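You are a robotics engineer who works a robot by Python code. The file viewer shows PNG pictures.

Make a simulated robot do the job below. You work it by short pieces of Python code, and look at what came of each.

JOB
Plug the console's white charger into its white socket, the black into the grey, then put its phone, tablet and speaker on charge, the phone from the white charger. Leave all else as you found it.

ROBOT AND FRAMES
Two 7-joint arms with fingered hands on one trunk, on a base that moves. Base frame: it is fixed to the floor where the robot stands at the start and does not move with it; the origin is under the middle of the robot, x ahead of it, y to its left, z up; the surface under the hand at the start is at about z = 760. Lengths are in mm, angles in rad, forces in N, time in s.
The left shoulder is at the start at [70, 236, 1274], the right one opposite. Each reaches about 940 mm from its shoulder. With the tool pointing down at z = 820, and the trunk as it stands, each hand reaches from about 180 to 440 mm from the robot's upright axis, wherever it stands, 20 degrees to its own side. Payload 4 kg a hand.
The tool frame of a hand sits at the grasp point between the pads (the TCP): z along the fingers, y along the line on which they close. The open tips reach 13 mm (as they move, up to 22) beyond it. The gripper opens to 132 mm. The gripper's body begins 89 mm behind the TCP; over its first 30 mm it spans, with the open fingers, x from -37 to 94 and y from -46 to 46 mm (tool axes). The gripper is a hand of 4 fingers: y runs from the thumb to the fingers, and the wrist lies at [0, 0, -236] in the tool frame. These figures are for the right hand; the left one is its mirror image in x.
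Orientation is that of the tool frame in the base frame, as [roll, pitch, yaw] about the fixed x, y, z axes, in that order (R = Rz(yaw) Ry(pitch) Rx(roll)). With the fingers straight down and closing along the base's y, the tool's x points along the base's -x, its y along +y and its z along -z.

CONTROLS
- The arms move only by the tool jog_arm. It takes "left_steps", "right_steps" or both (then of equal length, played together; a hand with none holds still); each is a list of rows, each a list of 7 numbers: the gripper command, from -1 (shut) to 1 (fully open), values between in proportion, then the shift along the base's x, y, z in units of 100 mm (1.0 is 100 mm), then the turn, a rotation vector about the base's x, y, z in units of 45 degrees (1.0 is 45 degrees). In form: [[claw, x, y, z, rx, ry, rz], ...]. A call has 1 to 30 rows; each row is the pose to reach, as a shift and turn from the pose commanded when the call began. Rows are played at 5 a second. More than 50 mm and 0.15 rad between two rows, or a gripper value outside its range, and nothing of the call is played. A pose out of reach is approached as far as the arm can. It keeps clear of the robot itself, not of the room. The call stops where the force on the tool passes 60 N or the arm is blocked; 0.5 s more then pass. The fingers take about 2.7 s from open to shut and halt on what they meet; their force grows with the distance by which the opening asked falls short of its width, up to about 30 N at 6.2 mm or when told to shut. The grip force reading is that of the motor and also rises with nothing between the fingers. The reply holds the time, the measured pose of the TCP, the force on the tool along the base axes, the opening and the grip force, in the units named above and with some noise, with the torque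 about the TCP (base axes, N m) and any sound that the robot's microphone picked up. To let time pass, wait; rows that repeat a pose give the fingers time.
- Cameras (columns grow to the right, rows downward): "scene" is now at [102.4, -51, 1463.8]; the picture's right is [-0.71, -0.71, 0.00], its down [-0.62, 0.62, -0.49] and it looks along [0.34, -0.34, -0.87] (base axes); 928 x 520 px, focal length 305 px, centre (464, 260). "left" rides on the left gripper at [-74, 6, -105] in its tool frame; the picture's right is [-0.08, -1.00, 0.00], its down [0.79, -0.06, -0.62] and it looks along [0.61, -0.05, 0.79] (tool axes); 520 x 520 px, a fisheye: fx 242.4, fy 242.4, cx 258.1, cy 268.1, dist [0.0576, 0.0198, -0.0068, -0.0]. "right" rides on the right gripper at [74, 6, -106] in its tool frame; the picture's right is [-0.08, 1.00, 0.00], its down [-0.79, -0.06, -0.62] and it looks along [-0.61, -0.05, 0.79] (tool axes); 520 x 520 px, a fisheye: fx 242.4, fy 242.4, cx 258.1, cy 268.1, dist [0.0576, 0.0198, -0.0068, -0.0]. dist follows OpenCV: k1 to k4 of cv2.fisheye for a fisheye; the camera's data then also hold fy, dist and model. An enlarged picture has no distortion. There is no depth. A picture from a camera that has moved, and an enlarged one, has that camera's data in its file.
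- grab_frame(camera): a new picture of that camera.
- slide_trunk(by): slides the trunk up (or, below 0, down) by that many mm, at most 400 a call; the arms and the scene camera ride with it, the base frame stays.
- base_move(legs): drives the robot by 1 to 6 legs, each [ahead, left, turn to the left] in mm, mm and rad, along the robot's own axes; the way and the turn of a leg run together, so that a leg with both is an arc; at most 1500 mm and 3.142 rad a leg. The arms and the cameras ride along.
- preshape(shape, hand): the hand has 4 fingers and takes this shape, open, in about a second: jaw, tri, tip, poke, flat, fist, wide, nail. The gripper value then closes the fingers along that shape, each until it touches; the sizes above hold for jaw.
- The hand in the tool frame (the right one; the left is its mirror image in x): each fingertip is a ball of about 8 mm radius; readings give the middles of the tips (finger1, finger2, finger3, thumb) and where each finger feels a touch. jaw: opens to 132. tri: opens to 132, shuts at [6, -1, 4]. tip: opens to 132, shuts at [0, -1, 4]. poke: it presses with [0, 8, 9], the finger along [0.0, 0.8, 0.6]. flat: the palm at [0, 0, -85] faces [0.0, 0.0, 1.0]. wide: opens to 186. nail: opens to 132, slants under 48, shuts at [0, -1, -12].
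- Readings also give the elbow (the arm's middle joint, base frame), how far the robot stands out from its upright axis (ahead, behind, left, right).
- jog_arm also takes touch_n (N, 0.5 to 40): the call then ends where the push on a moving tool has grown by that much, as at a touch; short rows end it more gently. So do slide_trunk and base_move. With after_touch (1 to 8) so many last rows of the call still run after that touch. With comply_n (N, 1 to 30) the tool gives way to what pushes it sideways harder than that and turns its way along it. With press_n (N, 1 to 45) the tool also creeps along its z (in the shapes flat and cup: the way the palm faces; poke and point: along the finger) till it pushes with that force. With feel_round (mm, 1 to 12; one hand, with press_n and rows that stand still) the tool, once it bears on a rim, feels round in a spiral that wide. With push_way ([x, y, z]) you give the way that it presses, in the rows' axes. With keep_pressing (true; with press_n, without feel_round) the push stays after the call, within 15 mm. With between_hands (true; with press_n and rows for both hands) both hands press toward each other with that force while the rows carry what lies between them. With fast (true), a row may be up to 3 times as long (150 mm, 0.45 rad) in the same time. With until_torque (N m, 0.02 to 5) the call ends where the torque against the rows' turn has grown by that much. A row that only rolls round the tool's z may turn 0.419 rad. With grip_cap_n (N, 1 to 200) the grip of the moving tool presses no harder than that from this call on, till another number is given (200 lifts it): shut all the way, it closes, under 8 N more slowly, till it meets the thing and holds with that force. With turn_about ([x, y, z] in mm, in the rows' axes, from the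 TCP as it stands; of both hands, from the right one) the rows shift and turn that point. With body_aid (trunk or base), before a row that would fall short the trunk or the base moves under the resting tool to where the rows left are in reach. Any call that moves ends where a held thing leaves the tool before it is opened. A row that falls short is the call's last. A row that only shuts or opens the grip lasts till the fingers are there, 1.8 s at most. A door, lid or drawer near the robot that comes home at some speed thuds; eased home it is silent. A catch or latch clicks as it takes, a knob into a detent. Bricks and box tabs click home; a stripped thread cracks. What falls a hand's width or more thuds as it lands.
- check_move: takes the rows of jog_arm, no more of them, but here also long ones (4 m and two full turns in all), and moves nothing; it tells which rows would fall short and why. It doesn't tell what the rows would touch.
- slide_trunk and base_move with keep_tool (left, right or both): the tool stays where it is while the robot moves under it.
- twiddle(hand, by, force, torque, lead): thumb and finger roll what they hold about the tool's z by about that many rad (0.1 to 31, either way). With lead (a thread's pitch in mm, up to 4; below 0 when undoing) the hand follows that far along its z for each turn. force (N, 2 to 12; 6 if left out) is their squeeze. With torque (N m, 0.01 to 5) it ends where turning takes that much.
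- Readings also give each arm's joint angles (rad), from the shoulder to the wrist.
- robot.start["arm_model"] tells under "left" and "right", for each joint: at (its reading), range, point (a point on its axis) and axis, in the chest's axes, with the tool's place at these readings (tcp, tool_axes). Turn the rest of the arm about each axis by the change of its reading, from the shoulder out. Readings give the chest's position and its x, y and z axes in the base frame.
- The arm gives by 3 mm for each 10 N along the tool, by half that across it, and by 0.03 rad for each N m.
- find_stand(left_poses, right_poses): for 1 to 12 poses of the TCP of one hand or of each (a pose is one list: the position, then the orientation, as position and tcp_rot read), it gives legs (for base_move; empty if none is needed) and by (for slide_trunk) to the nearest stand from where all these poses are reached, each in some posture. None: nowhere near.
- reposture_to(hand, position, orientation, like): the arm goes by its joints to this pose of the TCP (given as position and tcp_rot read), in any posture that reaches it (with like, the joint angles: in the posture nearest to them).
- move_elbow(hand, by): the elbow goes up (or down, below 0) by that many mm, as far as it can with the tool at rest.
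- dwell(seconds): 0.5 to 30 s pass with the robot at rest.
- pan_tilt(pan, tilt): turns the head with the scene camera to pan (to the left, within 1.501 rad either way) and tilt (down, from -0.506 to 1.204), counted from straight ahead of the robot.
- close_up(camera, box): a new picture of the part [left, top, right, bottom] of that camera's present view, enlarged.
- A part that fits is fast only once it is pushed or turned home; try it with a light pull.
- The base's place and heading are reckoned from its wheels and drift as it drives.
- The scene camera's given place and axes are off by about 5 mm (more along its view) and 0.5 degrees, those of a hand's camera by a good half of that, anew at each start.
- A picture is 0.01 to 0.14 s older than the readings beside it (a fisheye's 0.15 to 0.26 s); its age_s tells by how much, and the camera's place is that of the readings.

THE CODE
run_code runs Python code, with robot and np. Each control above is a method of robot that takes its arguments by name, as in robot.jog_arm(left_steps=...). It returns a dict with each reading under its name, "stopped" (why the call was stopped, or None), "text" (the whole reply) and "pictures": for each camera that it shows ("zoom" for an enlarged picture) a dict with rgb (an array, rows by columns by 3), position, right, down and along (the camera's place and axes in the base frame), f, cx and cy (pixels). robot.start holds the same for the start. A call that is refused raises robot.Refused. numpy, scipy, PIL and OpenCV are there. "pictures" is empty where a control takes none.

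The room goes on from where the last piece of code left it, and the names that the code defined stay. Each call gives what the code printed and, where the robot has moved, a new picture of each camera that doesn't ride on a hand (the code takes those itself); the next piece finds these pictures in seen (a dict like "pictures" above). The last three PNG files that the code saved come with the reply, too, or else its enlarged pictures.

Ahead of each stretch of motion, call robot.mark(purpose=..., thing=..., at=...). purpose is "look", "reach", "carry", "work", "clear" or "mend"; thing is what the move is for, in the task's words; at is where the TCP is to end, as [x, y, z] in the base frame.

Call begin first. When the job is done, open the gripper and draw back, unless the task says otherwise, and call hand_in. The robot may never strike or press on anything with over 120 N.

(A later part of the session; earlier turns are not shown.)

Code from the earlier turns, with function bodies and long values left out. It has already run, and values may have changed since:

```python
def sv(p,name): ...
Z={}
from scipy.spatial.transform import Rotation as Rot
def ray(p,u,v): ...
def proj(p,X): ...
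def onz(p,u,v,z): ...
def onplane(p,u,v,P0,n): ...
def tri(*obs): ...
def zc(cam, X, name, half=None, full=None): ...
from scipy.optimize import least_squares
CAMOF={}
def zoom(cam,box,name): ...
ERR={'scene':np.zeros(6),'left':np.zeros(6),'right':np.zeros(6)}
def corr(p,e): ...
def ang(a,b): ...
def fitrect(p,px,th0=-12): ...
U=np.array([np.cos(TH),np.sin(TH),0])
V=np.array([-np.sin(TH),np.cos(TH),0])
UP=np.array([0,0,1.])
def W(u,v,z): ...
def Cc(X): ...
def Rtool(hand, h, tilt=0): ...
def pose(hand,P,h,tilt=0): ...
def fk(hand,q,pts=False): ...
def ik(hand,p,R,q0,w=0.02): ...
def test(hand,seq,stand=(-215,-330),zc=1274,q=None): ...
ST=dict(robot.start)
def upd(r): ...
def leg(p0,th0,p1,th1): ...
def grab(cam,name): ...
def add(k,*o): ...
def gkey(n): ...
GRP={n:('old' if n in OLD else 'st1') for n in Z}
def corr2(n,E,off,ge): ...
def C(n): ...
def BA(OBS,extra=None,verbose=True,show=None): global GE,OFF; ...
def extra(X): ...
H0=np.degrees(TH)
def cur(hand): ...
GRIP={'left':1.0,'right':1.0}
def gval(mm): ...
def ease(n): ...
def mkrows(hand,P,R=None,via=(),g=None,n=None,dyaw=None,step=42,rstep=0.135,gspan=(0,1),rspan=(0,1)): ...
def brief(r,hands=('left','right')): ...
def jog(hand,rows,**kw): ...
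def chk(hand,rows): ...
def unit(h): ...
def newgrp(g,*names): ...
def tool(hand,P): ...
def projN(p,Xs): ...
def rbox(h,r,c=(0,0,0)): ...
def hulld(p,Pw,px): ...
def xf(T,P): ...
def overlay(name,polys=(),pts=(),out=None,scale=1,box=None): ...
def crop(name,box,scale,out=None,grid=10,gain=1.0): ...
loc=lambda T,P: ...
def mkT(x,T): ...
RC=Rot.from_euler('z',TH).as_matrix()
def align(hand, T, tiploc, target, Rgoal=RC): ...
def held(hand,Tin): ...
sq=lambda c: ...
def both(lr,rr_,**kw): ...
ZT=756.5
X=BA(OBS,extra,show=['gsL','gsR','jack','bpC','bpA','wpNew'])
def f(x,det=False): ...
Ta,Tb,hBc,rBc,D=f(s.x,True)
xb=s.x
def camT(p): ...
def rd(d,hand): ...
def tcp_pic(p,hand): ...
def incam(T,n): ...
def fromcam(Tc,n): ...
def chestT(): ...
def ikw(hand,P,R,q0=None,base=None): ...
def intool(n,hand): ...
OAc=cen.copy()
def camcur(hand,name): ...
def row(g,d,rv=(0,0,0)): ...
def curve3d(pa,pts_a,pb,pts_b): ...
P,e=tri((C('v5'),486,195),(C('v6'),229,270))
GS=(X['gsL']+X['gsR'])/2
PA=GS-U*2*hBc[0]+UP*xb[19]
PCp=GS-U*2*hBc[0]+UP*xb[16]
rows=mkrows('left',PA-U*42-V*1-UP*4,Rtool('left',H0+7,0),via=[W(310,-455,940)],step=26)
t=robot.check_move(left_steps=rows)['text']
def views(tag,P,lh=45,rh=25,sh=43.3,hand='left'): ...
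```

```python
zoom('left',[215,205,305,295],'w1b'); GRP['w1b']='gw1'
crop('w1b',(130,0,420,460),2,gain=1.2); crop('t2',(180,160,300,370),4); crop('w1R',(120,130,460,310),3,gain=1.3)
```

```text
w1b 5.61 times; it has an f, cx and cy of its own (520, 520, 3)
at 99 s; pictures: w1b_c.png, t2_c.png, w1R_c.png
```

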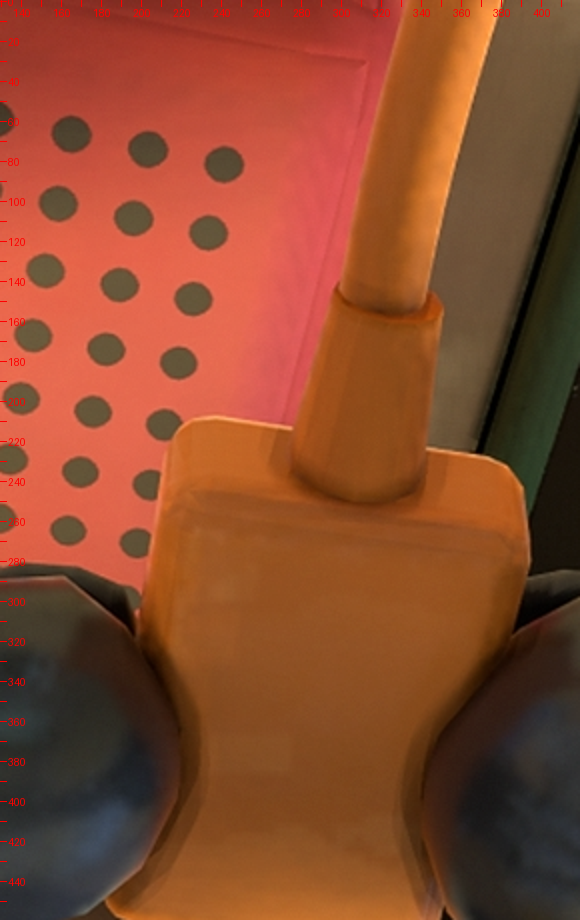

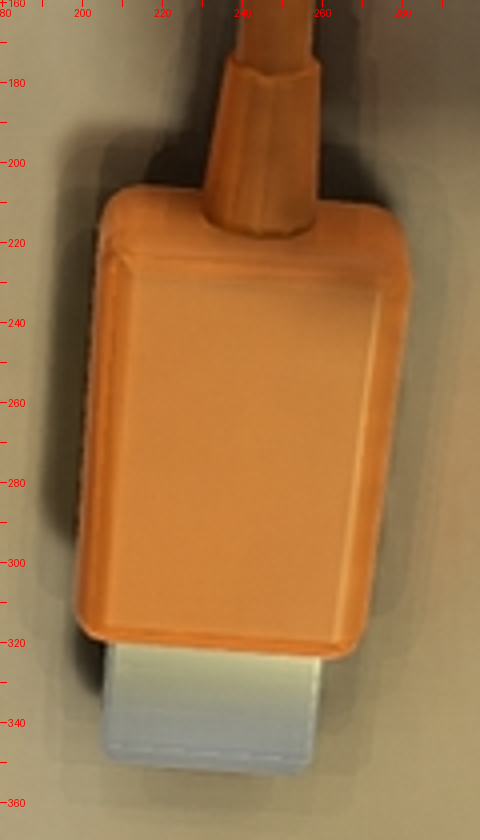

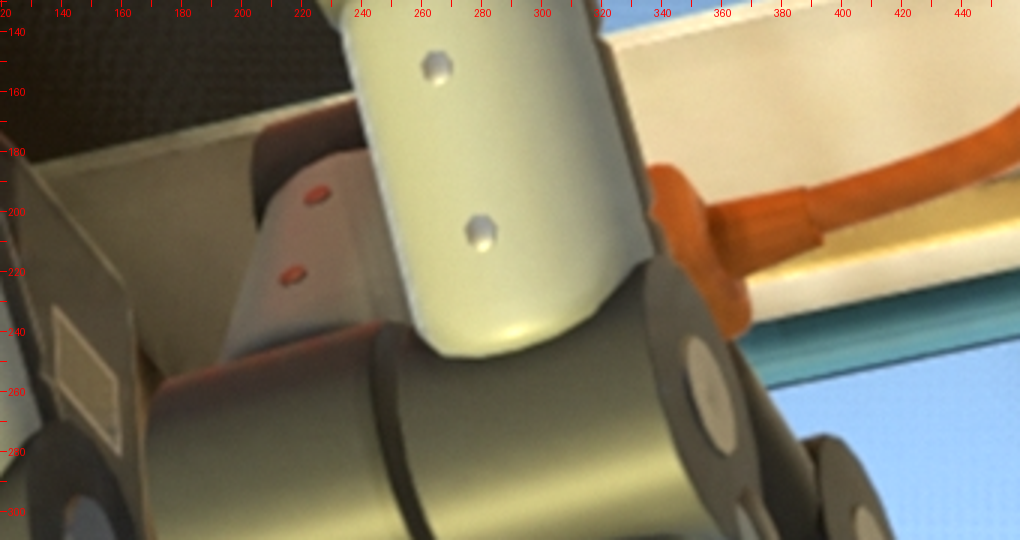

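```python
_a=np.linspace(0,2*np.pi,20,endpoint=False)
def ring(x,r): return np.stack([np.full_like(_a,x),r*np.cos(_a),r*np.sin(_a)],1)
def rect(x,w,h): return np.array([[x,a*w,b*h] for a in(1,-1) for b in(1,-1)])
def plugparts(d,kind):
    L,Wd,H,r,Lm,wm,hm,ch,Ls,r1,r2=d
    if kind=='round':
        B=np.vstack([ring(s*L/2,Wd/2-r) for s in(1,-1)]+[ring(s*(L/2-r*0.3),Wd/2-r*0.3) for s in(1,-1)]+[ring(s*(L/2-r),Wd/2) for s in(1,-1)])
        M=np.vstack([ring(L/2,wm),ring(L/2+Lm-ch,wm),ring(L/2+Lm,wm-ch*0.6)])
    else:
        B=rbox([L/2,Wd/2,H/2],r); M=np.vstack([rect(L/2,wm,hm),rect(L/2+Lm-ch,wm,hm),rect(L/2+Lm,wm-ch*0.6,hm-ch*0.6)])
    return {'B':B,'M':M,'S':np.vstack([ring(-L/2,r1),ring(-L/2-Ls,r2)])}
def fitplug(obs,poses,d0,dsig,kind='flat',flat=(),shift=0.7,ref=None,prior=None,verbose=True):
    # obs: {image:(pose key,{part:[px]})}; poses: {key:T}; flat: keys that lie on the table
    pk=list(poses); im=list(obs); P={n:C(n) for n in im}; gs=sorted(set(gkey(n) for n in im)); d0=np.array(d0,float); dsig=np.array(dsig,float)
    def un(x):
        Ts={k:mkT(x[6*i:6*i+6]*[1,1,1,.03,.03,.03],poses[k]) for i,k in enumerate(pk)}; o=6*len(pk)
        return Ts,d0+x[o:o+11]*dsig,{g:x[o+11+3*i:o+14+3*i]*(0.01 if ref is not None and g==gkey(ref) else shift) for i,g in enumerate(gs)}
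    def f(x,det=False):
        Ts,d,sh=un(x); parts=plugparts(d,kind); r=list(x[6*len(pk):]); D={}
        for n in im:
            k,o=obs[n]; T=(Ts[k][0]+sh[gkey(n)],Ts[k][1])
            for part,px in o.items():
                if part in parts: e=hulld(P[n],xf(T,parts[part]),px)
                else:
                    pl={'tip':[d[0]/2+d[4],0,0],'send':[-d[0]/2-d[8],0,0],'sbase':[-d[0]/2,0,0]}[part]; e=proj(P[n],xf(T,pl))-px
                r+=list(e); D[n+part]=np.round(e,1).tolist()
        for k in flat: r+=[Ts[k][1][2,0]/.015,Ts[k][1][2,1]/.015,(Ts[k][0][2]-d[2]/2-ZT)/0.7]
        if prior: r+=list(prior(Ts))
        return (Ts,d,sh,D) if det else np.array(r)
    s=least_squares(f,np.zeros(6*len(pk)+11+3*len(gs)),loss='soft_l1',f_scale=1.5,diff_step=None,max_nfev=60)
    Ts,d,sh,D=f(s.x,True)
    cov=np.linalg.pinv(s.jac.T@s.jac); sd=np.sqrt(np.diag(cov))
    if verbose:
        print('dims',d); print('shifts',{g:np.round(v,1).tolist() for g,v in sh.items()}); print(D)
        for i,k in enumerate(pk): print(k,Cc(Ts[k][0]),'rpy',Rot.from_matrix(RC.T@Ts[k][1]).as_euler('xyz',degrees=True),'tip',Cc(xf(Ts[k],[d[0]/2+d[4],0,0])),'sd',sd[6*i:6*i+3],np.degrees(sd[6*i+3:6*i+6]*.03))
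    return Ts,d
def Rz(h): return Rot.from_euler('z',h,degrees=True).as_matrix()
obs={'t2':('tab',{'B':[(215,205.5),(270,210),(281,235),(276,275),(271,312),(255,323.5),(215,320.5),(198.5,305),(201,265),(204,222)],'M':[(205.5,335),(205.3,345),(215,350.5),(250,352.5),(257.5,345),(259,330)],'S':[(236,180),(231,205),(259.5,180),(259,205)],'send':(248,175)}),
'k2':('w',{'B':[(150,178),(200,137),(262,131),(286,163),(270,189),(210,238),(160,236),(138,212)],'M':[(262,103),(285,88),(305,95),(323,119),(310,146),(296,157)],'send':(117,254)}),
'u2':('tab',{'B':[(264,135),(274,165),(290,174),(318,166),(325,148),(315,120)],'M':[(275,96),(295,93),(265,110),(305,108)]}),
'w1b':('now',{'B':[(250,208.5),(365,226),(393,262),(390,298),(209,245),(201,300)],'S':[(292,155),(278,205),(348,175),(343,215)],'send':(322,146)}),
'w1L':('now',{'B':[(262,44.5),(350,58),(371,85),(237,75),(250,233),(305,241),(341,212),(221,210)],'M':[(224,245),(222,265),(240,276.5),(295,283),(314,268),(318,250)]}),
'w1R':('now',{'S':[(360,197),(385,192),(371,220),(390,212)],'send':(391,201),'B':[(340,184),(369,232)]}),
'w1S':('now',{'M':[(455,254),(472,252.5),(448,262),(479,260)],'B':[(456,320),(462,327),(490,324),(494,313)]})}
pc,Rc=cur('left')
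Ts,dA=fitplug(obs,{'tab':(OAc-UP*3.5,Rz(-98.6)),'w':(X['wA']-UP*4,Rz(ang(onz(C('k2'),168,235,764),onz(C('k2'),270,150,764)))),'now':(pc+UP*4+V*3,RC)},[24,17,8,1.8,10,6,2.25,1,10,3,2.3],[2,1.5,1,.5,2,.3,.2,.5,2,.5,.5],flat=('tab','w'),ref='w1L')
wl=C('w1L'); cs=[(189,346),(284,359),(283,394),(186,381)]
print('port in w1L',[Cc(onplane(wl,*c,PA,U)) for c in cs],Cc(np.mean([onplane(wl,*c,PA,U) for c in cs],0)))
print('port tri',[Cc(a) if i==0 else a for i,a in enumerate(tri((wl,235.5,370),(C('w1R'),148,256),(C('w1S'),454,213)))],Cc(PA))
```

```text
dims [24.2 15.9  8.3  1.9  8.9  5.9  2.1  1.7  8.2  3.   2.3]
shifts {('left', 'gw1'): [-0.0, 0.0, 0.0], ('left', 'v12'): [-1.4, 0.0, 0.1], ('left', 'v2'): [-0.0, 0.0, -0.3], ('right', 'gw1'): [1.3, -0.7, -0.5], ('right', 'v13'): [1.4, -0.0, 0.1], ('scene', 'gw1'): [-0.2, -0.6, -0.2]}
{'t2B': [0.3, 0.5, -0.3, 0.1, 0.2, -0.1, 0.0, 0.3, 0.6, 0.6], 't2M': [-0.1, -0.4, 0.5, -0.2, 0.2, -0.2], 't2S': [-0.5, -0.1, -0.0, 0.1], 't2send': [0.2, -0.5], 'k2B': [-0.7, 0.4, 0.7, -0.8, -1.4, 2.1, 0.3, 0.2], 'k2M': [-0.3, -0.8, 0.3, 0.0, -0.7, -0.3], 'k2send': [-0.1, 1.0], 'u2B': [0.6, 1.2, 0.2, 0.5, 0.5, -0.8], 'u2M': [2.4, -0.7, -1.9, 0.0], 'w1bB': [1.4, 0.2, 0.2, 0.7, 0.8, 0.4], 'w1bS': [0.2, 0.1, 0.5, 0.0], 'w1bsend': [1.0, 0.5], 'w1LB': [-0.7, -1.7, 0.3, -1.7, -0.3, 0.6, -1.7, -5.3], 'w1LM': [0.5, 0.6, 0.4, -0.0, 0.6, 0.4], 'w1RS': [-0.2, -0.4, -0.4, -0.5], 'w1Rsend': [-0.5, -0.1], 'w1RB': [0.2, -0.9], 'w1SM': [-1.1, -1.7, -0.6, -0.2], 'w1SB': [-2.1, -1.2, -0.8, -1.8]}
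tab [ 220.9 -355.   760.9] rpy [ -0.2   0.7 -87.7] tip [ 221.8 -376.   760.7] sd [1.  0.6 0.5] [0.6 0.8 0.2]
w [121.8 -75.  760.4] rpy [  0.3   0.4 124.4] tip [109.9 -57.7 760.3] sd [0.9 0.8 0.7] [0.8 0.9 0.6]
now [ 355.3 -427.9  913.8] rpy [ 1.2 -3.2  3.6] tip [ 376.2 -426.6  915. ] sd [0.4 0.  0.6] [1.  0.7 0.2]
port in w1L [array([ 399.4, -433.5,  908.8]), array([ 399.4, -418.6,  908.6]), array([ 399.4, -418.8,  915.5]), array([ 399.4, -433.5,  915.7])] [ 399.4 -426.1  912.2]
port tri [array([ 400.9, -426.3,  911.1]), array([0.4, 0.2, 0.3])] [ 399.4 -427.8  913.1]
at 99 s; pictures: none, as the robot has not moved
```

```python
def setcam(hand,name):
    p,R=tcp_pic(Z[name],hand); ST[hand+'_position']=list(p); ST[hand+'_tcp_rot']=list(Rot.from_matrix(R).as_euler('xyz'))
setcam('left','w1L')
tipA=[dA[0]/2+dA[4],0,0]; port=W(399.5,-426.1,912.1)
Tcam=incam(Ts['now'],'w1L')
P,R=align('left',Ts['now'],tipA,port-U*4.5)
r=jog('left',mkrows('left',P,R,n=4),grip_cap_n=20)
views('w2',port-U*15,lh=50,rh=35)
T=fromcam(Tcam,'w2L'); parts=plugparts(dA,'flat'); print(Cc(xf(T,tipA)),Rot.from_matrix(RC.T@T[1]).as_euler('xyz',degrees=True))
overlay('w2L',[xf(T,parts[k]) for k in parts]+[[port+V*a*7.3+UP*b*3.5 for a in(1,-1) for b in(1,-1)]],scale=2)
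```

```text
t 101.2 stopped: None
left pos [ 617.2 -597.4  907.8] uvz [ 376.2 -427.1  907.8] rot [3.124, 0.059, -0.151] F(uvz) [-0.1 -1.4 -0.4] T [0.03, -0.02, 0.04] open 8.9 gf 20.1 
  q [1.803, -0.044, -2.231, 1.176, -1.007, 0.52, 1.435] tips [[-22.8, 76.5, 3.9], [0.2, 9.9, -10.9], [22.5, 89.3, -1.2], [0.0, -17.5, -12.5]]
  base [51.1, -415.1, -0.31] chest [53.2, -417.0, 1272.5]
   left_touch : [None, [0.3, 5.5, -9.4], None, [-1.7, -10.8, -8.6]]
   left joints allow a turn about the tool's z of : [4.712, -1.745]
w2L 5.04 times; it has an f, cx and cy of its own (520, 520, 3)
w2R 6.03 times; it has an f, cx and cy of its own (520, 520, 3)
w2S 5.98 times; it has an f, cx and cy of its own (520, 928, 3)
[ 394.8 -424.9  911.8] [ 0.4  0.1 -0.2]
at 101 s; pictures: scene, w2R.png, w2S.png, w2L_o.png
```

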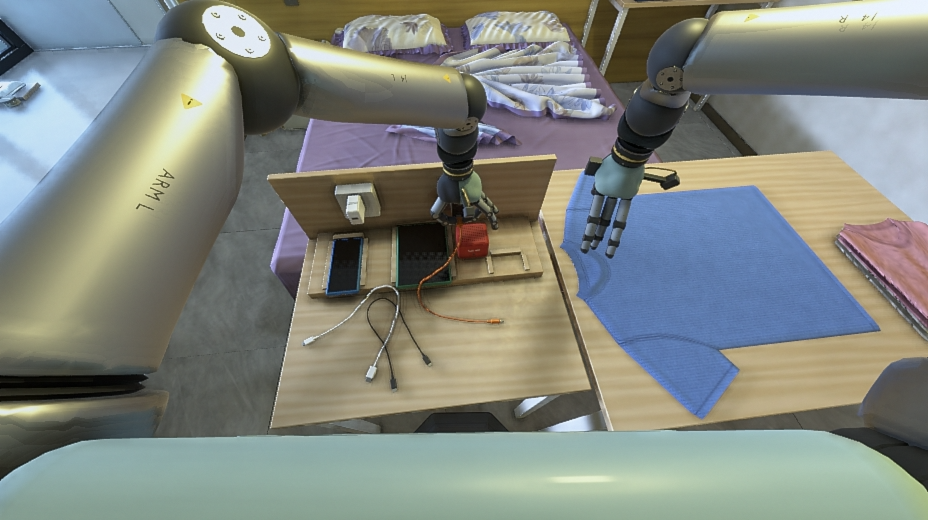

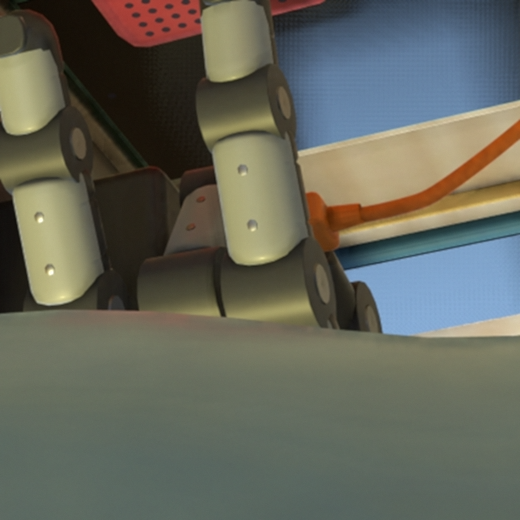

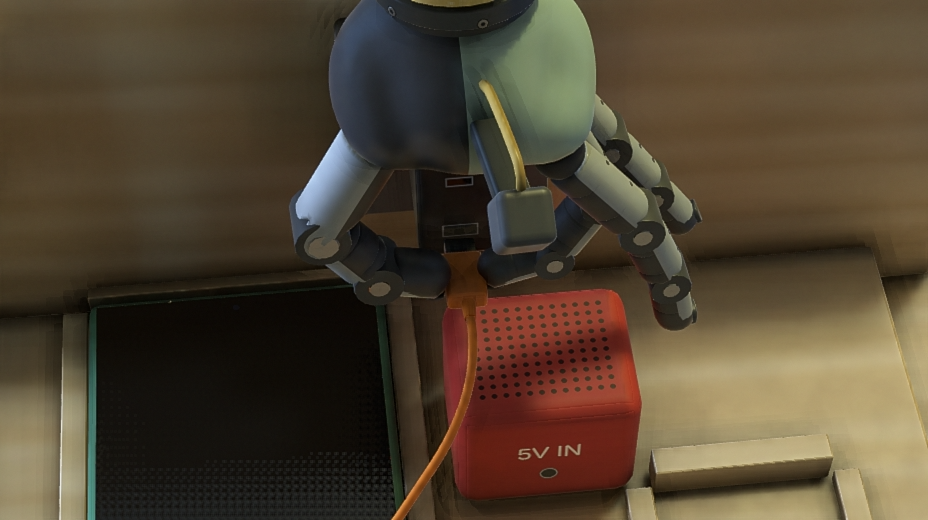

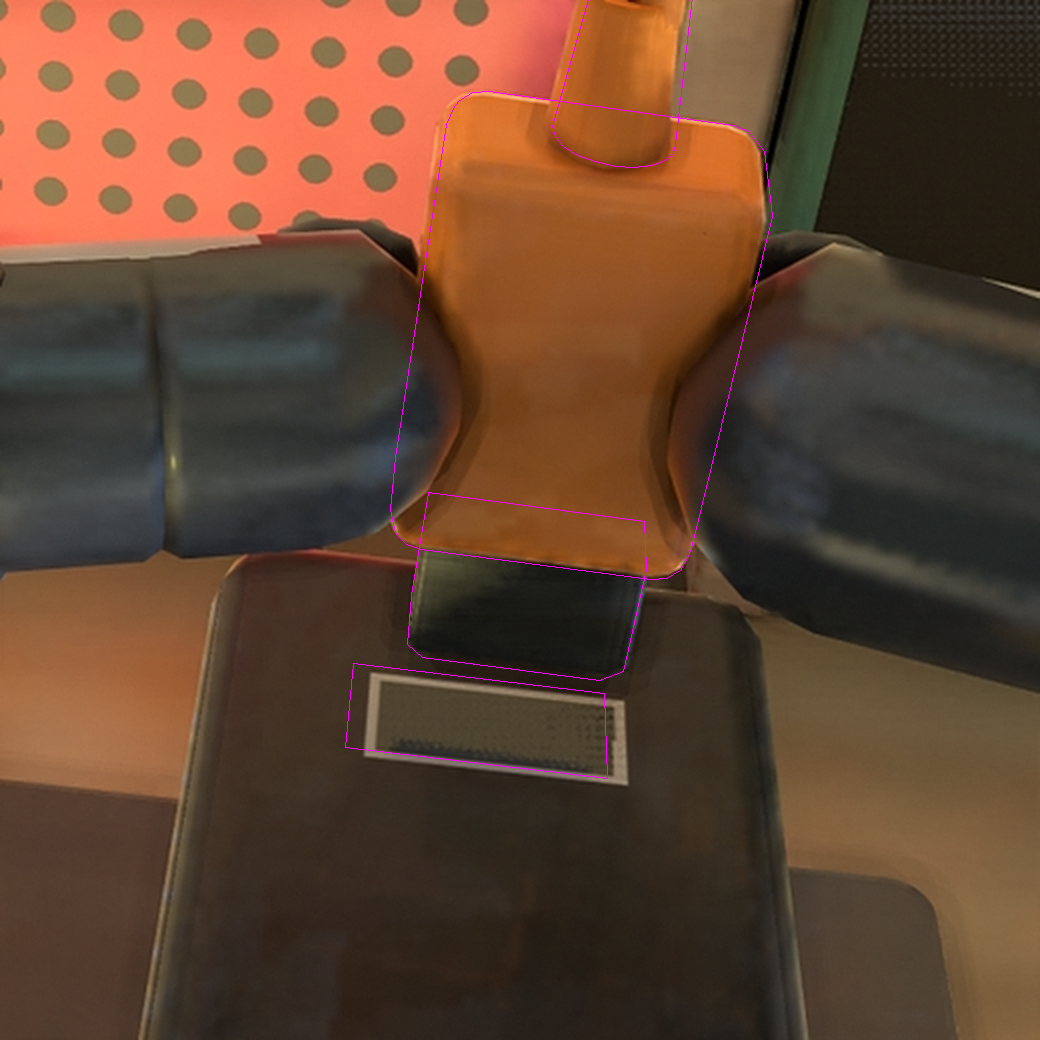

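```python
robot.mark(purpose='work',thing='orange cable into black charger',at=list(map(float,cur('left')[0]+U*13)))
r=jog('left',[row(-1,UP*0.4)]*6,press_n=16,feel_round=2,push_way=list(map(float,U)))
views('w3',port-U*10,lh=50,rh=35)
```

```text
t 107.4 stopped: stopped in row 6 (left hand): it sank and bears again, or is held from two sides; the commanded pose is now the measured one
left pos [ 627.  -602.8  908.6] uvz [ 386.9 -430.4  908.6] rot [3.08, -0.056, -0.09] F(uvz) [-1.3 -0.6 -1.6] T [-0.02, 0.0, 0.01] open 8.4 gf 19.8 
  q [1.806, 0.017, -2.178, 1.286, -0.977, 0.33, 1.539] tips [[-22.8, 76.5, 3.9], [-0.7, 11.0, -11.1], [22.5, 89.3, -1.2], [0.0, -17.5, -12.5]]
  base [51.2, -415.1, -0.31] chest [53.0, -416.9, 1272.5]
   left_mean force : [-9.55, 0.77, 0.14]
   left_touch : [None, [1.7, 6.3, -10.1], None, [-0.2, -9.7, -12.3]]
   right_mean force : [0.08, 0.02, -0.03]
   left joints allow a turn about the tool's z of : [4.712, -1.745]
   the left tool went since the first touch : [5.4, -3.4, -0.5]
   stopped in row 6 (left hand) : it sank and bears again, or is held from two sides; the commanded pose is now the measured one
w3L 5.06 times; it has an f, cx and cy of its own (520, 520, 3)
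w3R 6.03 times; it has an f, cx and cy of its own (520, 520, 3)
w3S 5.98 times; it has an f, cx and cy of its own (520, 928, 3)
at 107 s; pictures: scene, w3L.png, w3R.png, w3S.png
```

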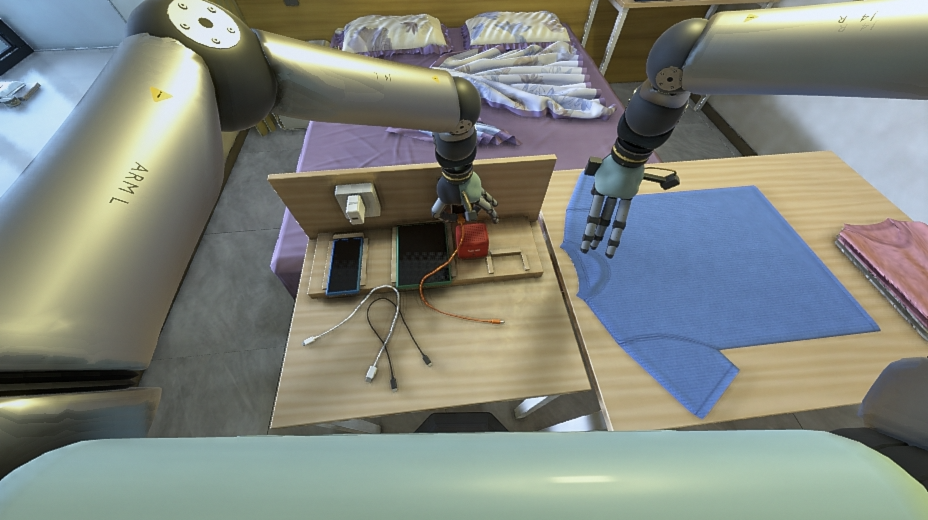

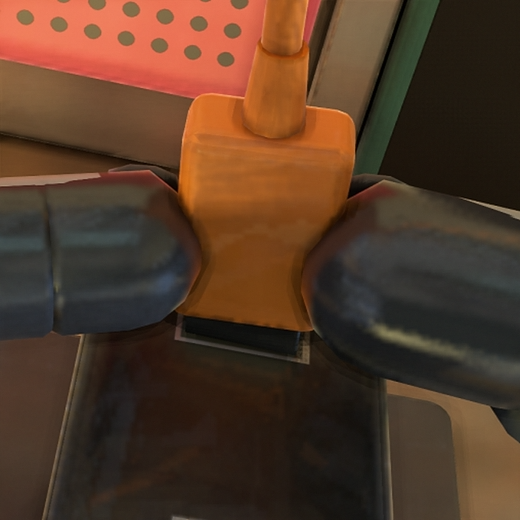

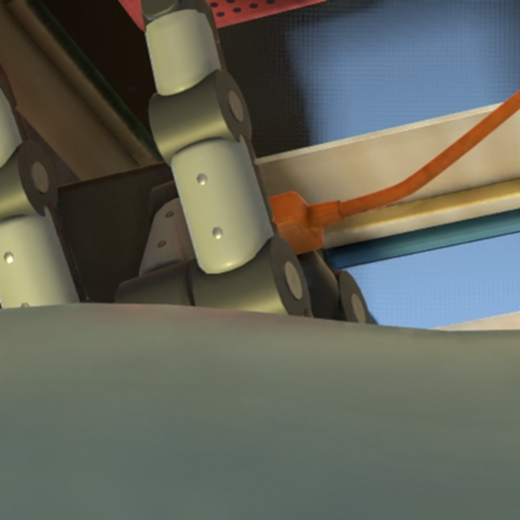

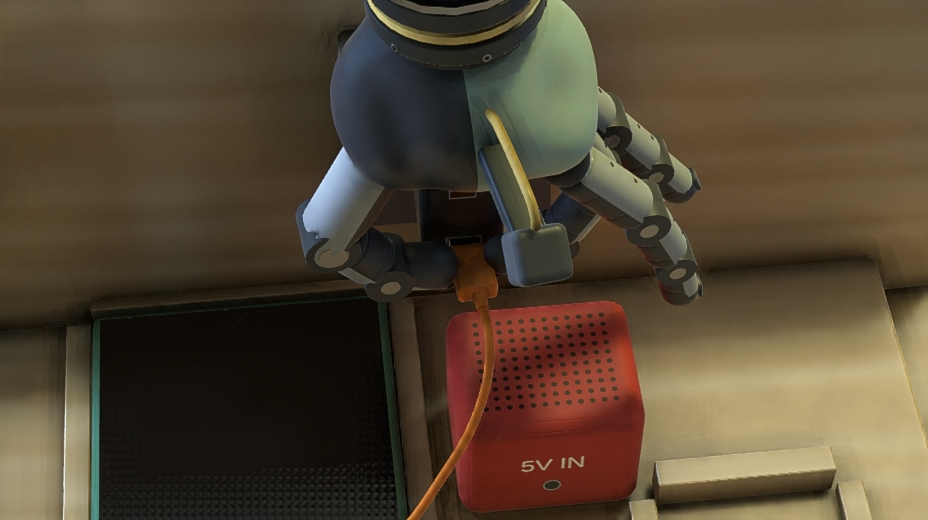

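```python
T=fromcam(Tcam,'w3L'); print(Cc(T[0]),Cc(xf(T,tipA)),Rot.from_matrix(RC.T@T[1]).as_euler('xyz',degrees=True))
overlay('w3L',[xf(T,parts[k]) for k in parts]+[[port+V*a*7.3+UP*b*3.5 for a in(1,-1) for b in(1,-1)]],scale=2)
crop('w3S',(420,170,540,340),5,gain=1.6); crop('w3R',(240,150,420,290),4,gain=1.3)
```

```text
[ 384.6 -427.   912.9] [ 405.4 -425.7  915.5] [-1.7 -6.9  3.5]
at 107 s; pictures: w3L_o.png, w3S_c.png, w3R_c.png
```

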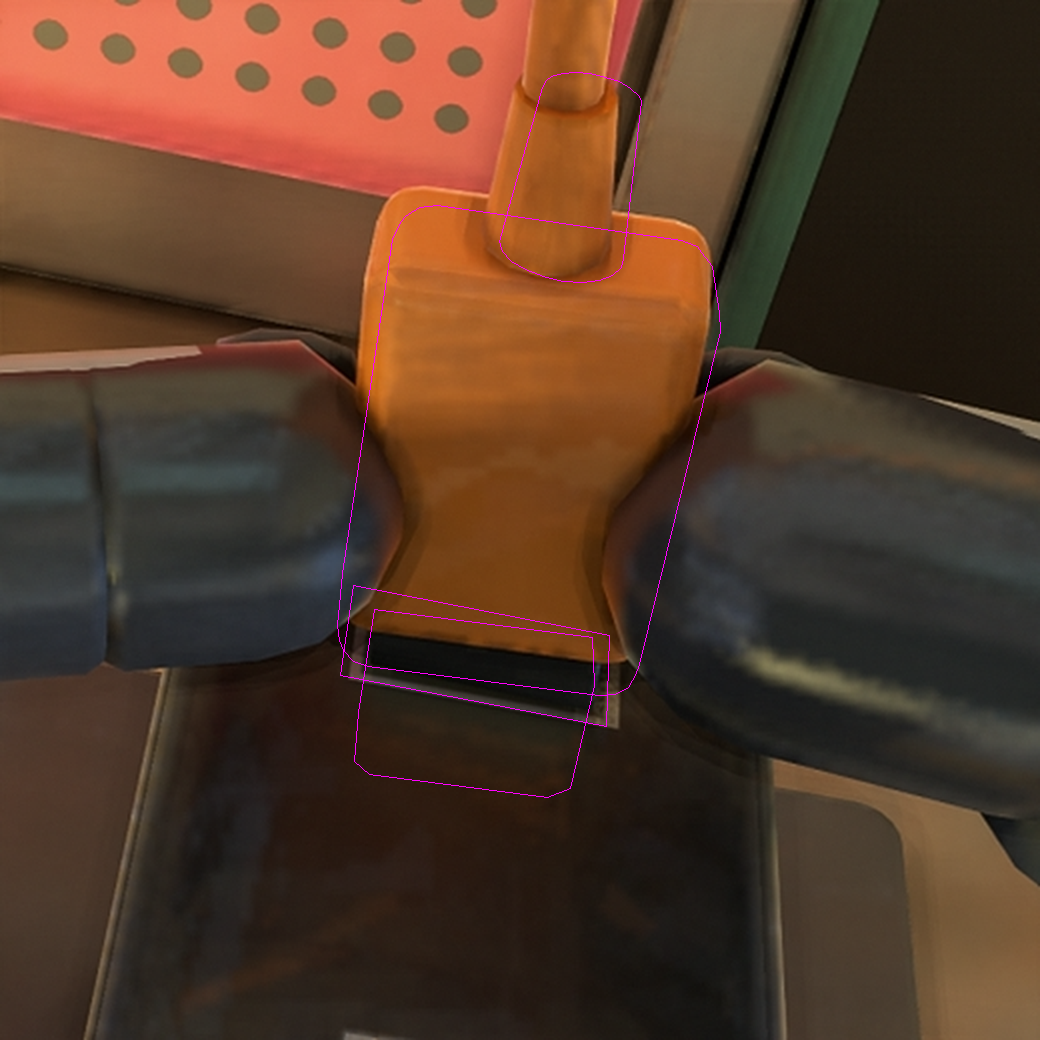

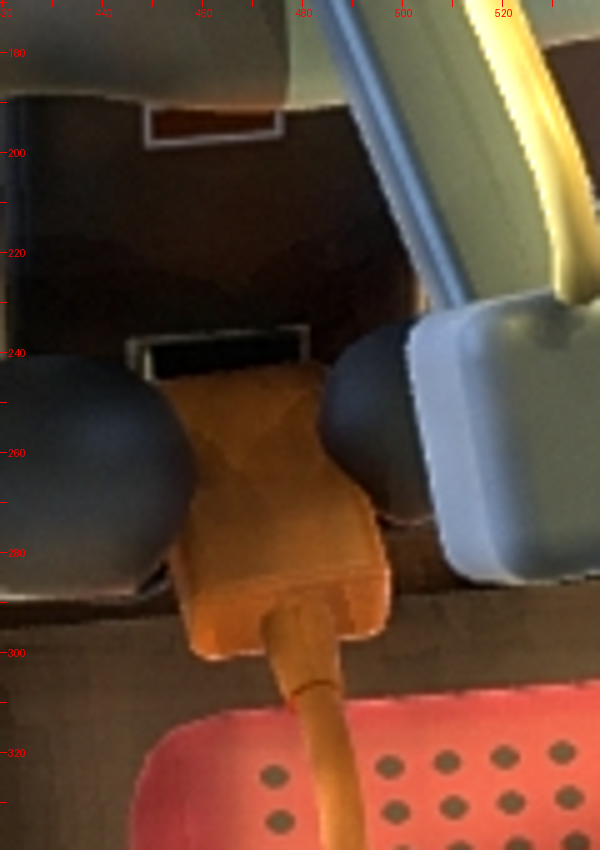

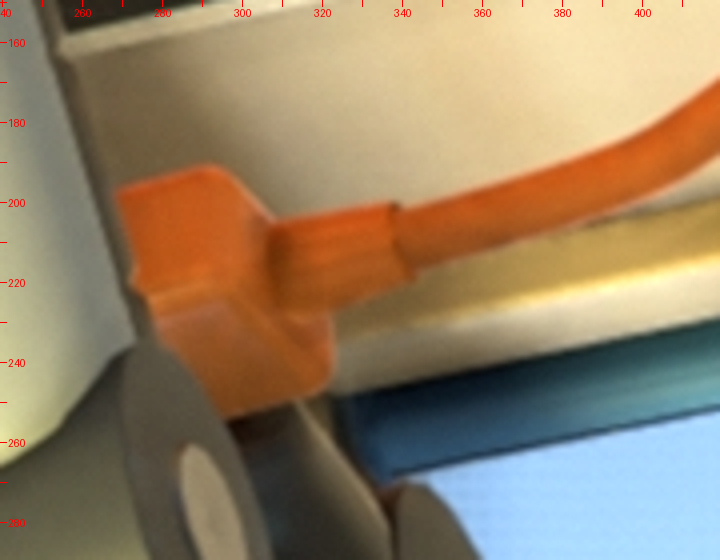

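```python
obs={'w3L':('now',{'B':[(210,93.5),(335,109),(355,135),(352,175),(184,140),(180,185),(200,317),(290,329)],'S':[(256,50),(244,100),(308,55),(306,100)],'send':(283,44)}),
'w3R':('now',{'B':[(280,193.5),(300,196),(322,238),(305,251)],'S':[(312,203.5),(335,200.5),(318,227),(340,220)],'send':(340,210)}),
'w3S':('now',{'B':[(457,292),(465,301),(492,297.5),(497,288),(460,244.5),(478,242.5)],'send':(482,308)})}
Ts,_=fitplug(obs,{'now':T},dA,[.01]*11,ref='w3L')
wl=C('w3L'); cs=[(175,339),(309,363)]
print('port top edge in w3L',[Cc(onplane(wl,*c,port,U)) for c in cs])
```

```text
dims [24.2 15.9  8.3  1.9  8.9  5.9  2.1  1.7  8.2  3.   2.3]
shifts {('left', 'gw3'): [-0.0, 0.0, 0.0], ('right', 'gw3'): [1.3, -1.4, -1.1], ('scene', 'gw3'): [-0.2, -0.8, -0.0]}
{'w3LB': [-0.1, 0.4, 0.3, 1.3, 0.1, 0.5, 0.3, 0.1], 'w3LS': [-0.3, 0.4, -0.3, 0.1], 'w3Lsend': [0.2, 0.2], 'w3RB': [0.1, 0.5, -0.3, 0.4], 'w3RS': [0.2, -0.7, -1.6, -0.3], 'w3Rsend': [0.2, -0.8], 'w3SB': [-1.0, 0.2, 0.8, 0.2, 0.1, -0.5], 'w3Ssend': [0.7, 1.6]}
now [ 383.1 -427.4  912.9] rpy [2.1 0.5 6.5] tip [ 404.  -425.   912.7] sd [0.3 0.1 0.4] [0.9 0.5 0.4]
port top edge in w3L [array([ 399.5, -432.8,  915.7]), array([ 399.5, -418.1,  915.5])]
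at 107 s; pictures: none, as the robot has not moved
```

```python
setcam('left','w3L'); Tcam=incam(Ts['now'],'w3L')
P,R=align('left',Ts['now'],[dA[0]/2+4.4,0,0],W(399.5,-425.4,912.3))
rows=mkrows('left',P,R,n=3); print(np.round(rows[-1],3).tolist())
r=jog('left',rows+[rows[-1]]*7,press_n=18,push_way=list(map(float,U)))
views('w4',port-U*10,lh=50,rh=35,sh=0)
```

```text
[-1.0, -0.0, 0.016, -0.005, -0.047, -0.004, -0.144]
t 109.5 stopped: None
left pos [ 632.2 -603.1  908.4] uvz [ 392.  -429.6  908.4] rot [3.049, -0.064, -0.198] F(uvz) [-17.8   1.9   3.3] T [-0.06, -0.17, 0.11] open 9.0 gf 19.5 
  q [1.805, 0.042, -2.192, 1.285, -0.927, 0.34, 1.421] tips [[-22.8, 76.5, 3.9], [-0.7, 11.0, -11.1], [22.5, 89.3, -1.2], [0.0, -17.5, -12.5]]
  base [51.0, -415.0, -0.31] chest [50.7, -416.4, 1272.7]
   left_mean force : [-15.01, 4.68, 1.6]
   left_touch : [None, [1.0, 6.1, -10.2], None, [0.5, -10.5, -11.1]]
   right_mean force : [0.15, 0.33, 0.12]
   left joints allow a turn about the tool's z of : [4.712, -1.92]
   heard : snap
w4L 5.06 times; it has an f, cx and cy of its own (520, 520, 3)
w4R 6.03 times; it has an f, cx and cy of its own (520, 520, 3)
at 110 s; pictures: scene, w4L.png, w4R.png
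```

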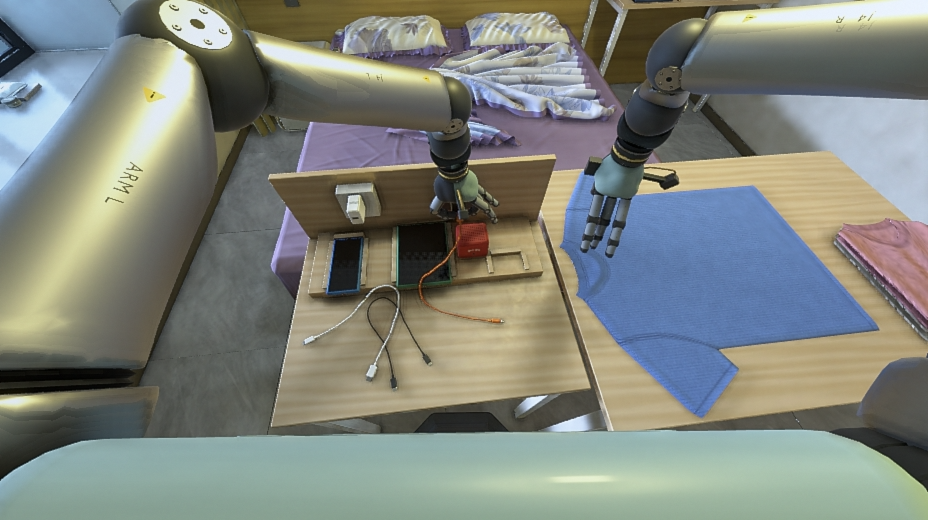

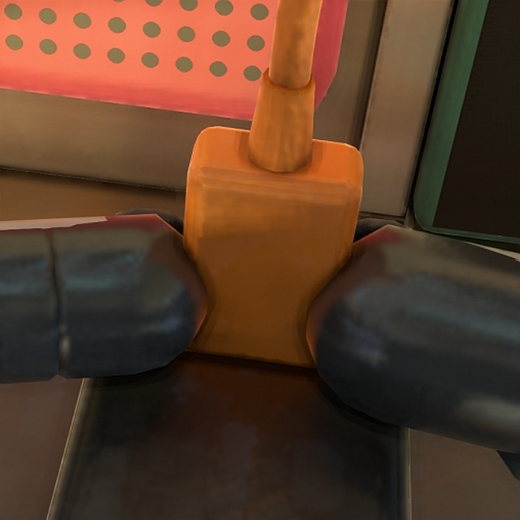

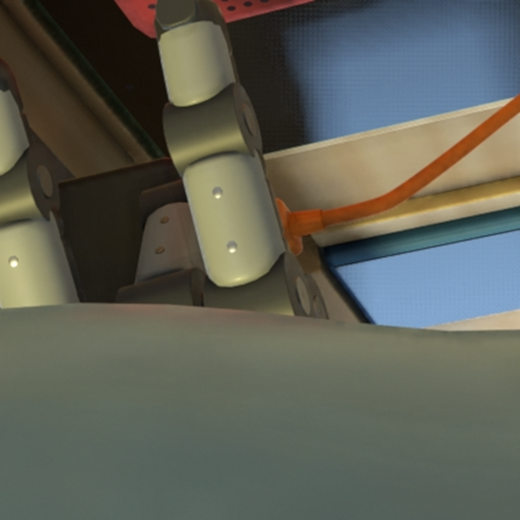

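```python
zoom('scene',[290,310,445,397],'x1'); GRP['x1']='gw4'
```

```text
x1 5.98 times; it has an f, cx and cy of its own (520, 928, 3)
at 110 s; pictures: x1.png
```

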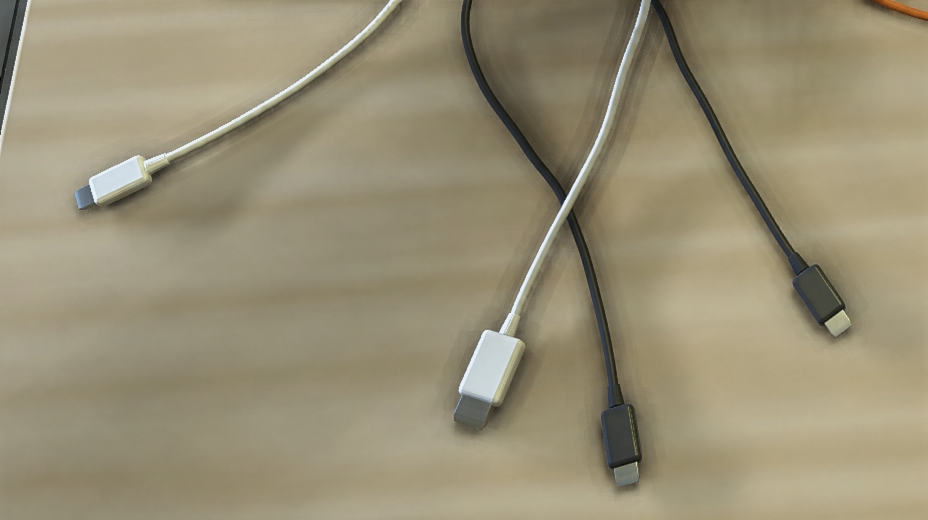

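```python
x1=C('x1')
PL={}
for k,c,t,s,z in [('wA',(491,365),(469,427),(514,315),764.8),('b1',(620,435),(627,485),(614,385),763),('b2',(819,292),(841,333),(794,255),763),('wC',(118,179),(78,199),(168,157),763)]:
    PL[k]=(onz(x1,*c,z),ang(onz(x1,*s,761),onz(x1,*t,761))); print(k,Cc(PL[k][0]),PL[k][1],PL[k][1]-H0)
robot.mark(purpose='clear',thing='orange cable',at=list(map(float,W(355,-420,960))))
rows=[row(-1,-U*3),row(gval(22),-U*4),row(gval(36),-U*4),row(gval(36),-U*4),row(gval(36),-U*10+UP*14),row(gval(36),-U*24+UP*36+V*3)]
r=jog('left',rows,grip_cap_n=200)
robot.mark(purpose='reach',thing='white cable',at=list(map(float,PL['wA'][0])))
hcur=np.degrees(ST['left_tcp_rot'][2]); hg=PL['wA'][1]-360
rows=mkrows('left',PL['wA'][0]+UP*32,Rtool('left',hg),via=[W(270,-340,945),W(140,-240,890)],dyaw=hg-hcur,g=gval(28),n=30,rspan=(0,1))
def maxstep(rows):
    a=np.array([[0]*7]+rows,float); 
    return np.max(np.linalg.norm(np.diff(a[:,1:4],axis=0),axis=1))*100,max((Rot.from_rotvec(a[i+1,4:]*np.pi/4)*Rot.from_rotvec(a[i,4:]*np.pi/4).inv()).magnitude() for i in range(len(rows)))
print(hg-hcur,maxstep(rows)); chk('left',rows)
```

```text
wA [  88.5 -199.   764.8] 147.56852213870067 159.46852213870068
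b1 [  58.9 -246.7  763. ] 176.53143812766558 188.4314381276656
b2 [ 102.5 -321.3  763. ] -164.00735947319177 -152.10735947319176
wC [176.5 -48.8 763. ] 100.51073542407669 112.41073542407669
t 112.4 stopped: None
left pos [ 618.9 -595.2  941.7] uvz [ 377.4 -424.6  941.7] rot [3.047, -0.07, -0.195] F(uvz) [ 0.2 -0.2 -0.2] T [0.0, 0.01, 0.02] open 37.3 gf 0.0 
  q [1.876, 0.101, -2.138, 1.414, -0.974, 0.319, 1.466] tips [[-23.0, 102.4, -12.5], [-0.1, 26.7, -11.1], [23.7, 102.3, -11.5], [0.4, -27.9, -12.2]]
  base [51.0, -415.1, -0.31] chest [54.1, -416.8, 1272.4]
   left joints allow a turn about the tool's z of : [4.712, -1.745]
-201.25880085624829 (np.float64(20.081284474330293), 0.15605708192685602)
left hand would fall short: row 25, 26, 27, 28, 29, 30 (row 25: joint 5, 7 at its end (1 is at the shoulder); short by 4.0 mm and 1.728 rad; another posture of the arm reaches the last pose; with body_aid the robot looks for a place from which the rows are in reach)
left fingertips at the last pose, as now bent (base frame): [[457.0, -242.0, 811.0], [396.0, -294.0, 810.0], [417.0, -218.0, 811.0], [367.0, -339.0, 811.0]]
at 112 s; pictures: scene
```

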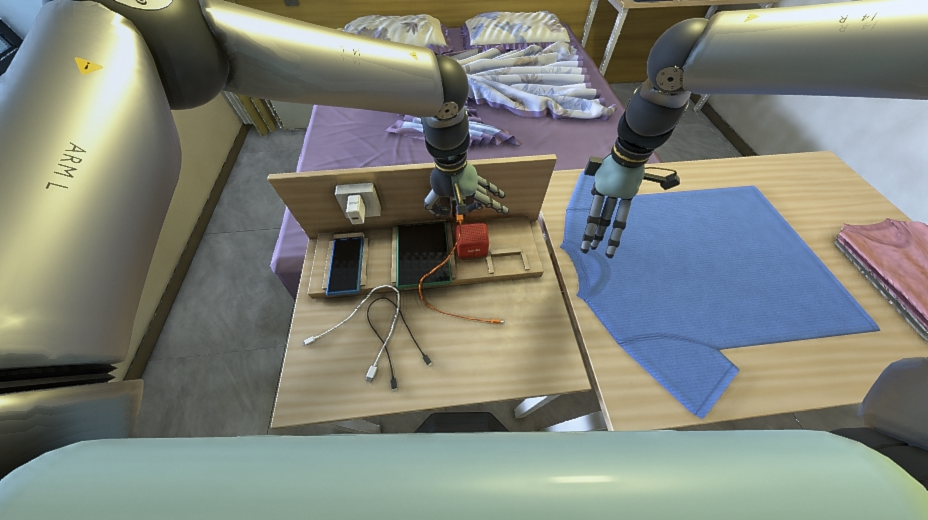

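```python
def ease(n,a=None):
    a=a or EA; t=np.arange(1,n+1)/n; vm=1/(1-a)
    return np.where(t<a,vm*t*t/(2*a),np.where(t>1-a,1-vm*(1-t)**2/(2*a),vm*(t-a/2)))
EA=0.25
_mk=mkrows
def mkrows(*a,ea=0.25,**k):
    global EA
    EA=ea; rows=_mk(*a,**k); EA=0.25; prev=np.zeros(3)
    for r_ in rows:
        v=np.array(r_[4:])*np.pi/4; n=np.linalg.norm(v)
        if n>1e-6:
            alt=v-2*np.pi*v/n
            if np.linalg.norm(alt-prev)<np.linalg.norm(v-prev): v=alt
        prev=v; r_[4:]=list(map(float,v/(np.pi/4)))
    return rows
rows=mkrows('left',PL['wA'][0]+UP*32,Rtool('left',hg),via=[W(270,-340,945),W(140,-240,890)],dyaw=hg-hcur,g=gval(28),n=30,ea=0.17)
print(maxstep(rows)); t=robot.check_move(left_steps=rows)['text']; print(t)
if t.startswith('every'):
    r=jog('left',rows)
    zoom('left',[190,160,340,310],'x2'); grab('left','l11'); newgrp('gx2','x2','l11')
```

```text
(np.float64(18.15269043902053), 0.14101546497829456)
every row is in reach
left fingertips at the last pose, as now bent (base frame): [[457.0, -242.0, 811.0], [396.0, -294.0, 810.0], [417.0, -218.0, 811.0], [367.0, -339.0, 811.0]]
t 119.4 stopped: None
left pos [ 380.2 -314.9  801.3] uvz [  86.  -199.6  801.3] rot [3.139, -0.003, 2.572] F(uvz) [-0.2 -0.5  0. ] T [0.0, 0.01, -0.03] open 29.0 gf 0.0 
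  q [1.491, 0.721, -2.19, 2.36, -1.107, -0.508, -1.866] tips [[-23.0, 102.4, -12.5], [0.2, 21.9, -10.9], [23.3, 102.4, -12.2], [-0.3, -24.4, -12.8]]
  base [51.1, -415.1, -0.31] chest [53.0, -415.2, 1273.9]
   left joints allow a turn about the tool's z of : [1.222, -4.887]
x2 3.19 times; it has an f, cx and cy of its own (520, 520, 3)
at 119 s; pictures: scene, x2.png, l11.png
```

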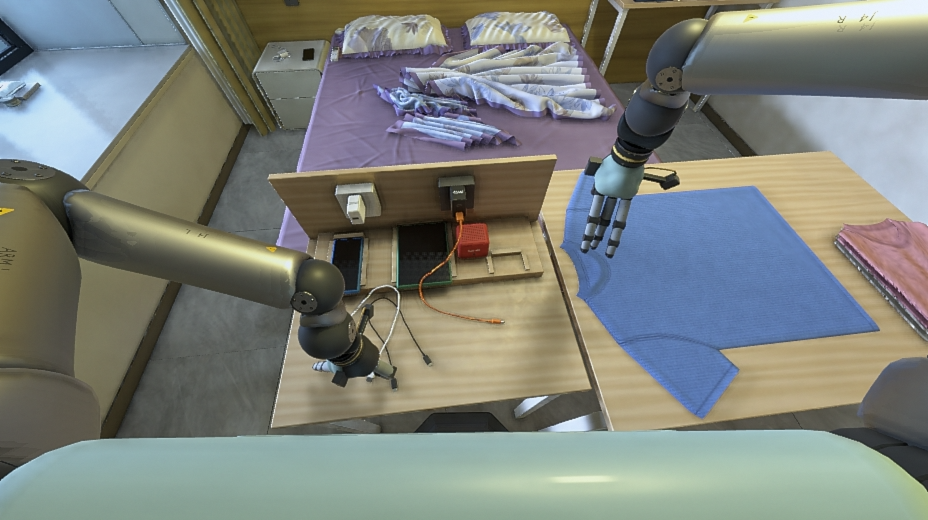

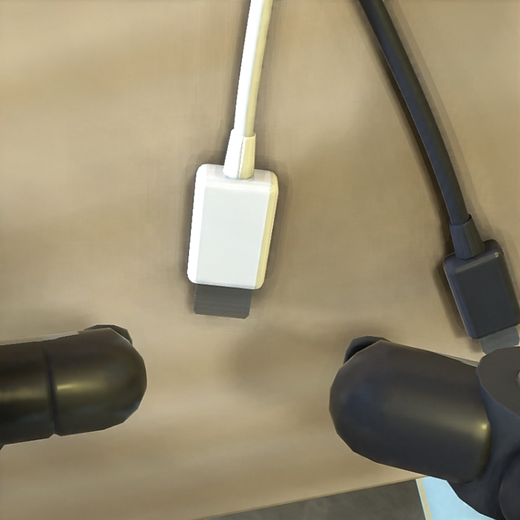

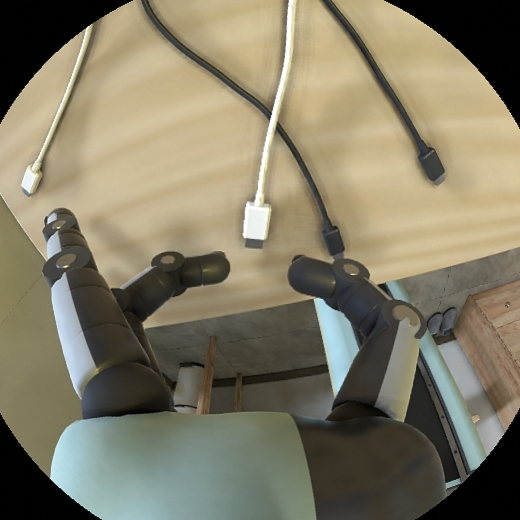

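```python
Ts,_=fitplug({'x2':('t',{'B':[(210,164),(268,170),(278,195),(272,240),(266,278),(250,290),(205,285),(188,270),(191,225),(195,185)],'M':[(194,300),(205,315.5),(240,318.5),(249,305)],'S':[(231,135),(225,165),(255,140),(254,165)]})},{'t':(PL['wA'][0]-UP*4,Rz(PL['wA'][1]))},dA,[.01]*11,flat=('t',),ref='x2')
def graspat(hand,name,T,xo=0.5,yo=-1.5,zabove=4.0,tilt=0):
    setcam(hand,name); h=np.degrees(np.arctan2(T[1][1,0],T[1][0,0])); R=Rtool(hand,h,tilt)
    P=T[0]-unit(h)*xo-Rtool(hand,h)[:,1]*yo; P[2]=ZT+zabove; return P,R
P,R=graspat('left','x2',Ts['t'])
r=jog('left',mkrows('left',P,R,n=4))
g=GRIP['left']
r=jog('left',[row(g,-UP*1.5)]*5,press_n=3)
```

```text
dims [24.2 15.9  8.3  1.9  8.9  5.9  2.1  1.7  8.2  3.   2.3]
shifts {('left', 'gx2'): [-0.0, -0.0, 0.0]}
{'x2B': [-0.4, 0.3, 0.4, 1.8, 2.0, 0.5, 0.2, -0.1, 1.1, 0.8], 'x2M': [0.5, -0.3, -0.8, -0.9], 'x2S': [-0.4, -0.7, -0.6, -0.4]}
t [  88.7 -198.9  760.9] rpy [ -0.1   0.6 157.5] tip [  69.3 -190.9  760.7] sd [0.3 0.2 0.6] [0.8 0.8 0.3]
t 120.7 stopped: None
left pos [ 385.5 -315.7  759.9] uvz [  91.3 -199.2  759.9] rot [3.14, 0.001, 2.542] F(uvz) [ 0.8  0.5 -0.1] T [0.01, -0.01, -0.02] open 29.0 gf 0.0 
  q [1.379, 0.728, -2.189, 2.248, -1.033, -0.565, -2.026] tips [[-23.0, 102.4, -12.5], [0.2, 21.9, -10.9], [23.3, 102.4, -12.2], [-0.3, -24.4, -12.8]]
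  base [51.1, -415.1, -0.31] chest [53.0, -415.2, 1274.3]
   left joints allow a turn about the tool's z of : [1.047, -5.061]
t 122.2 stopped: None
left pos [ 385.2 -315.7  757.8] uvz [  91.1 -199.3  757.8] rot [-3.14, -0.001, 2.544] F(uvz) [0.7 0.5 1.6] T [-0.07, 0.08, 0.04] open 28.6 gf 0.1 
  q [1.374, 0.731, -2.189, 2.239, -1.021, -0.564, -2.04] tips [[-23.0, 102.4, -12.5], [0.2, 21.9, -10.9], [23.3, 102.4, -12.2], [0.0, -24.2, -13.2]]
  base [51.1, -415.1, -0.31] chest [53.1, -415.2, 1274.2]
   left_mean force : [0.59, -0.06, 2.58]
   left_touch : [None, None, None, [5.1, -46.3, -8.9]]
   right_mean force : [-0.23, -0.02, -0.1]
   left joints allow a turn about the tool's z of : [1.047, -5.061]
at 122 s; pictures: scene
```

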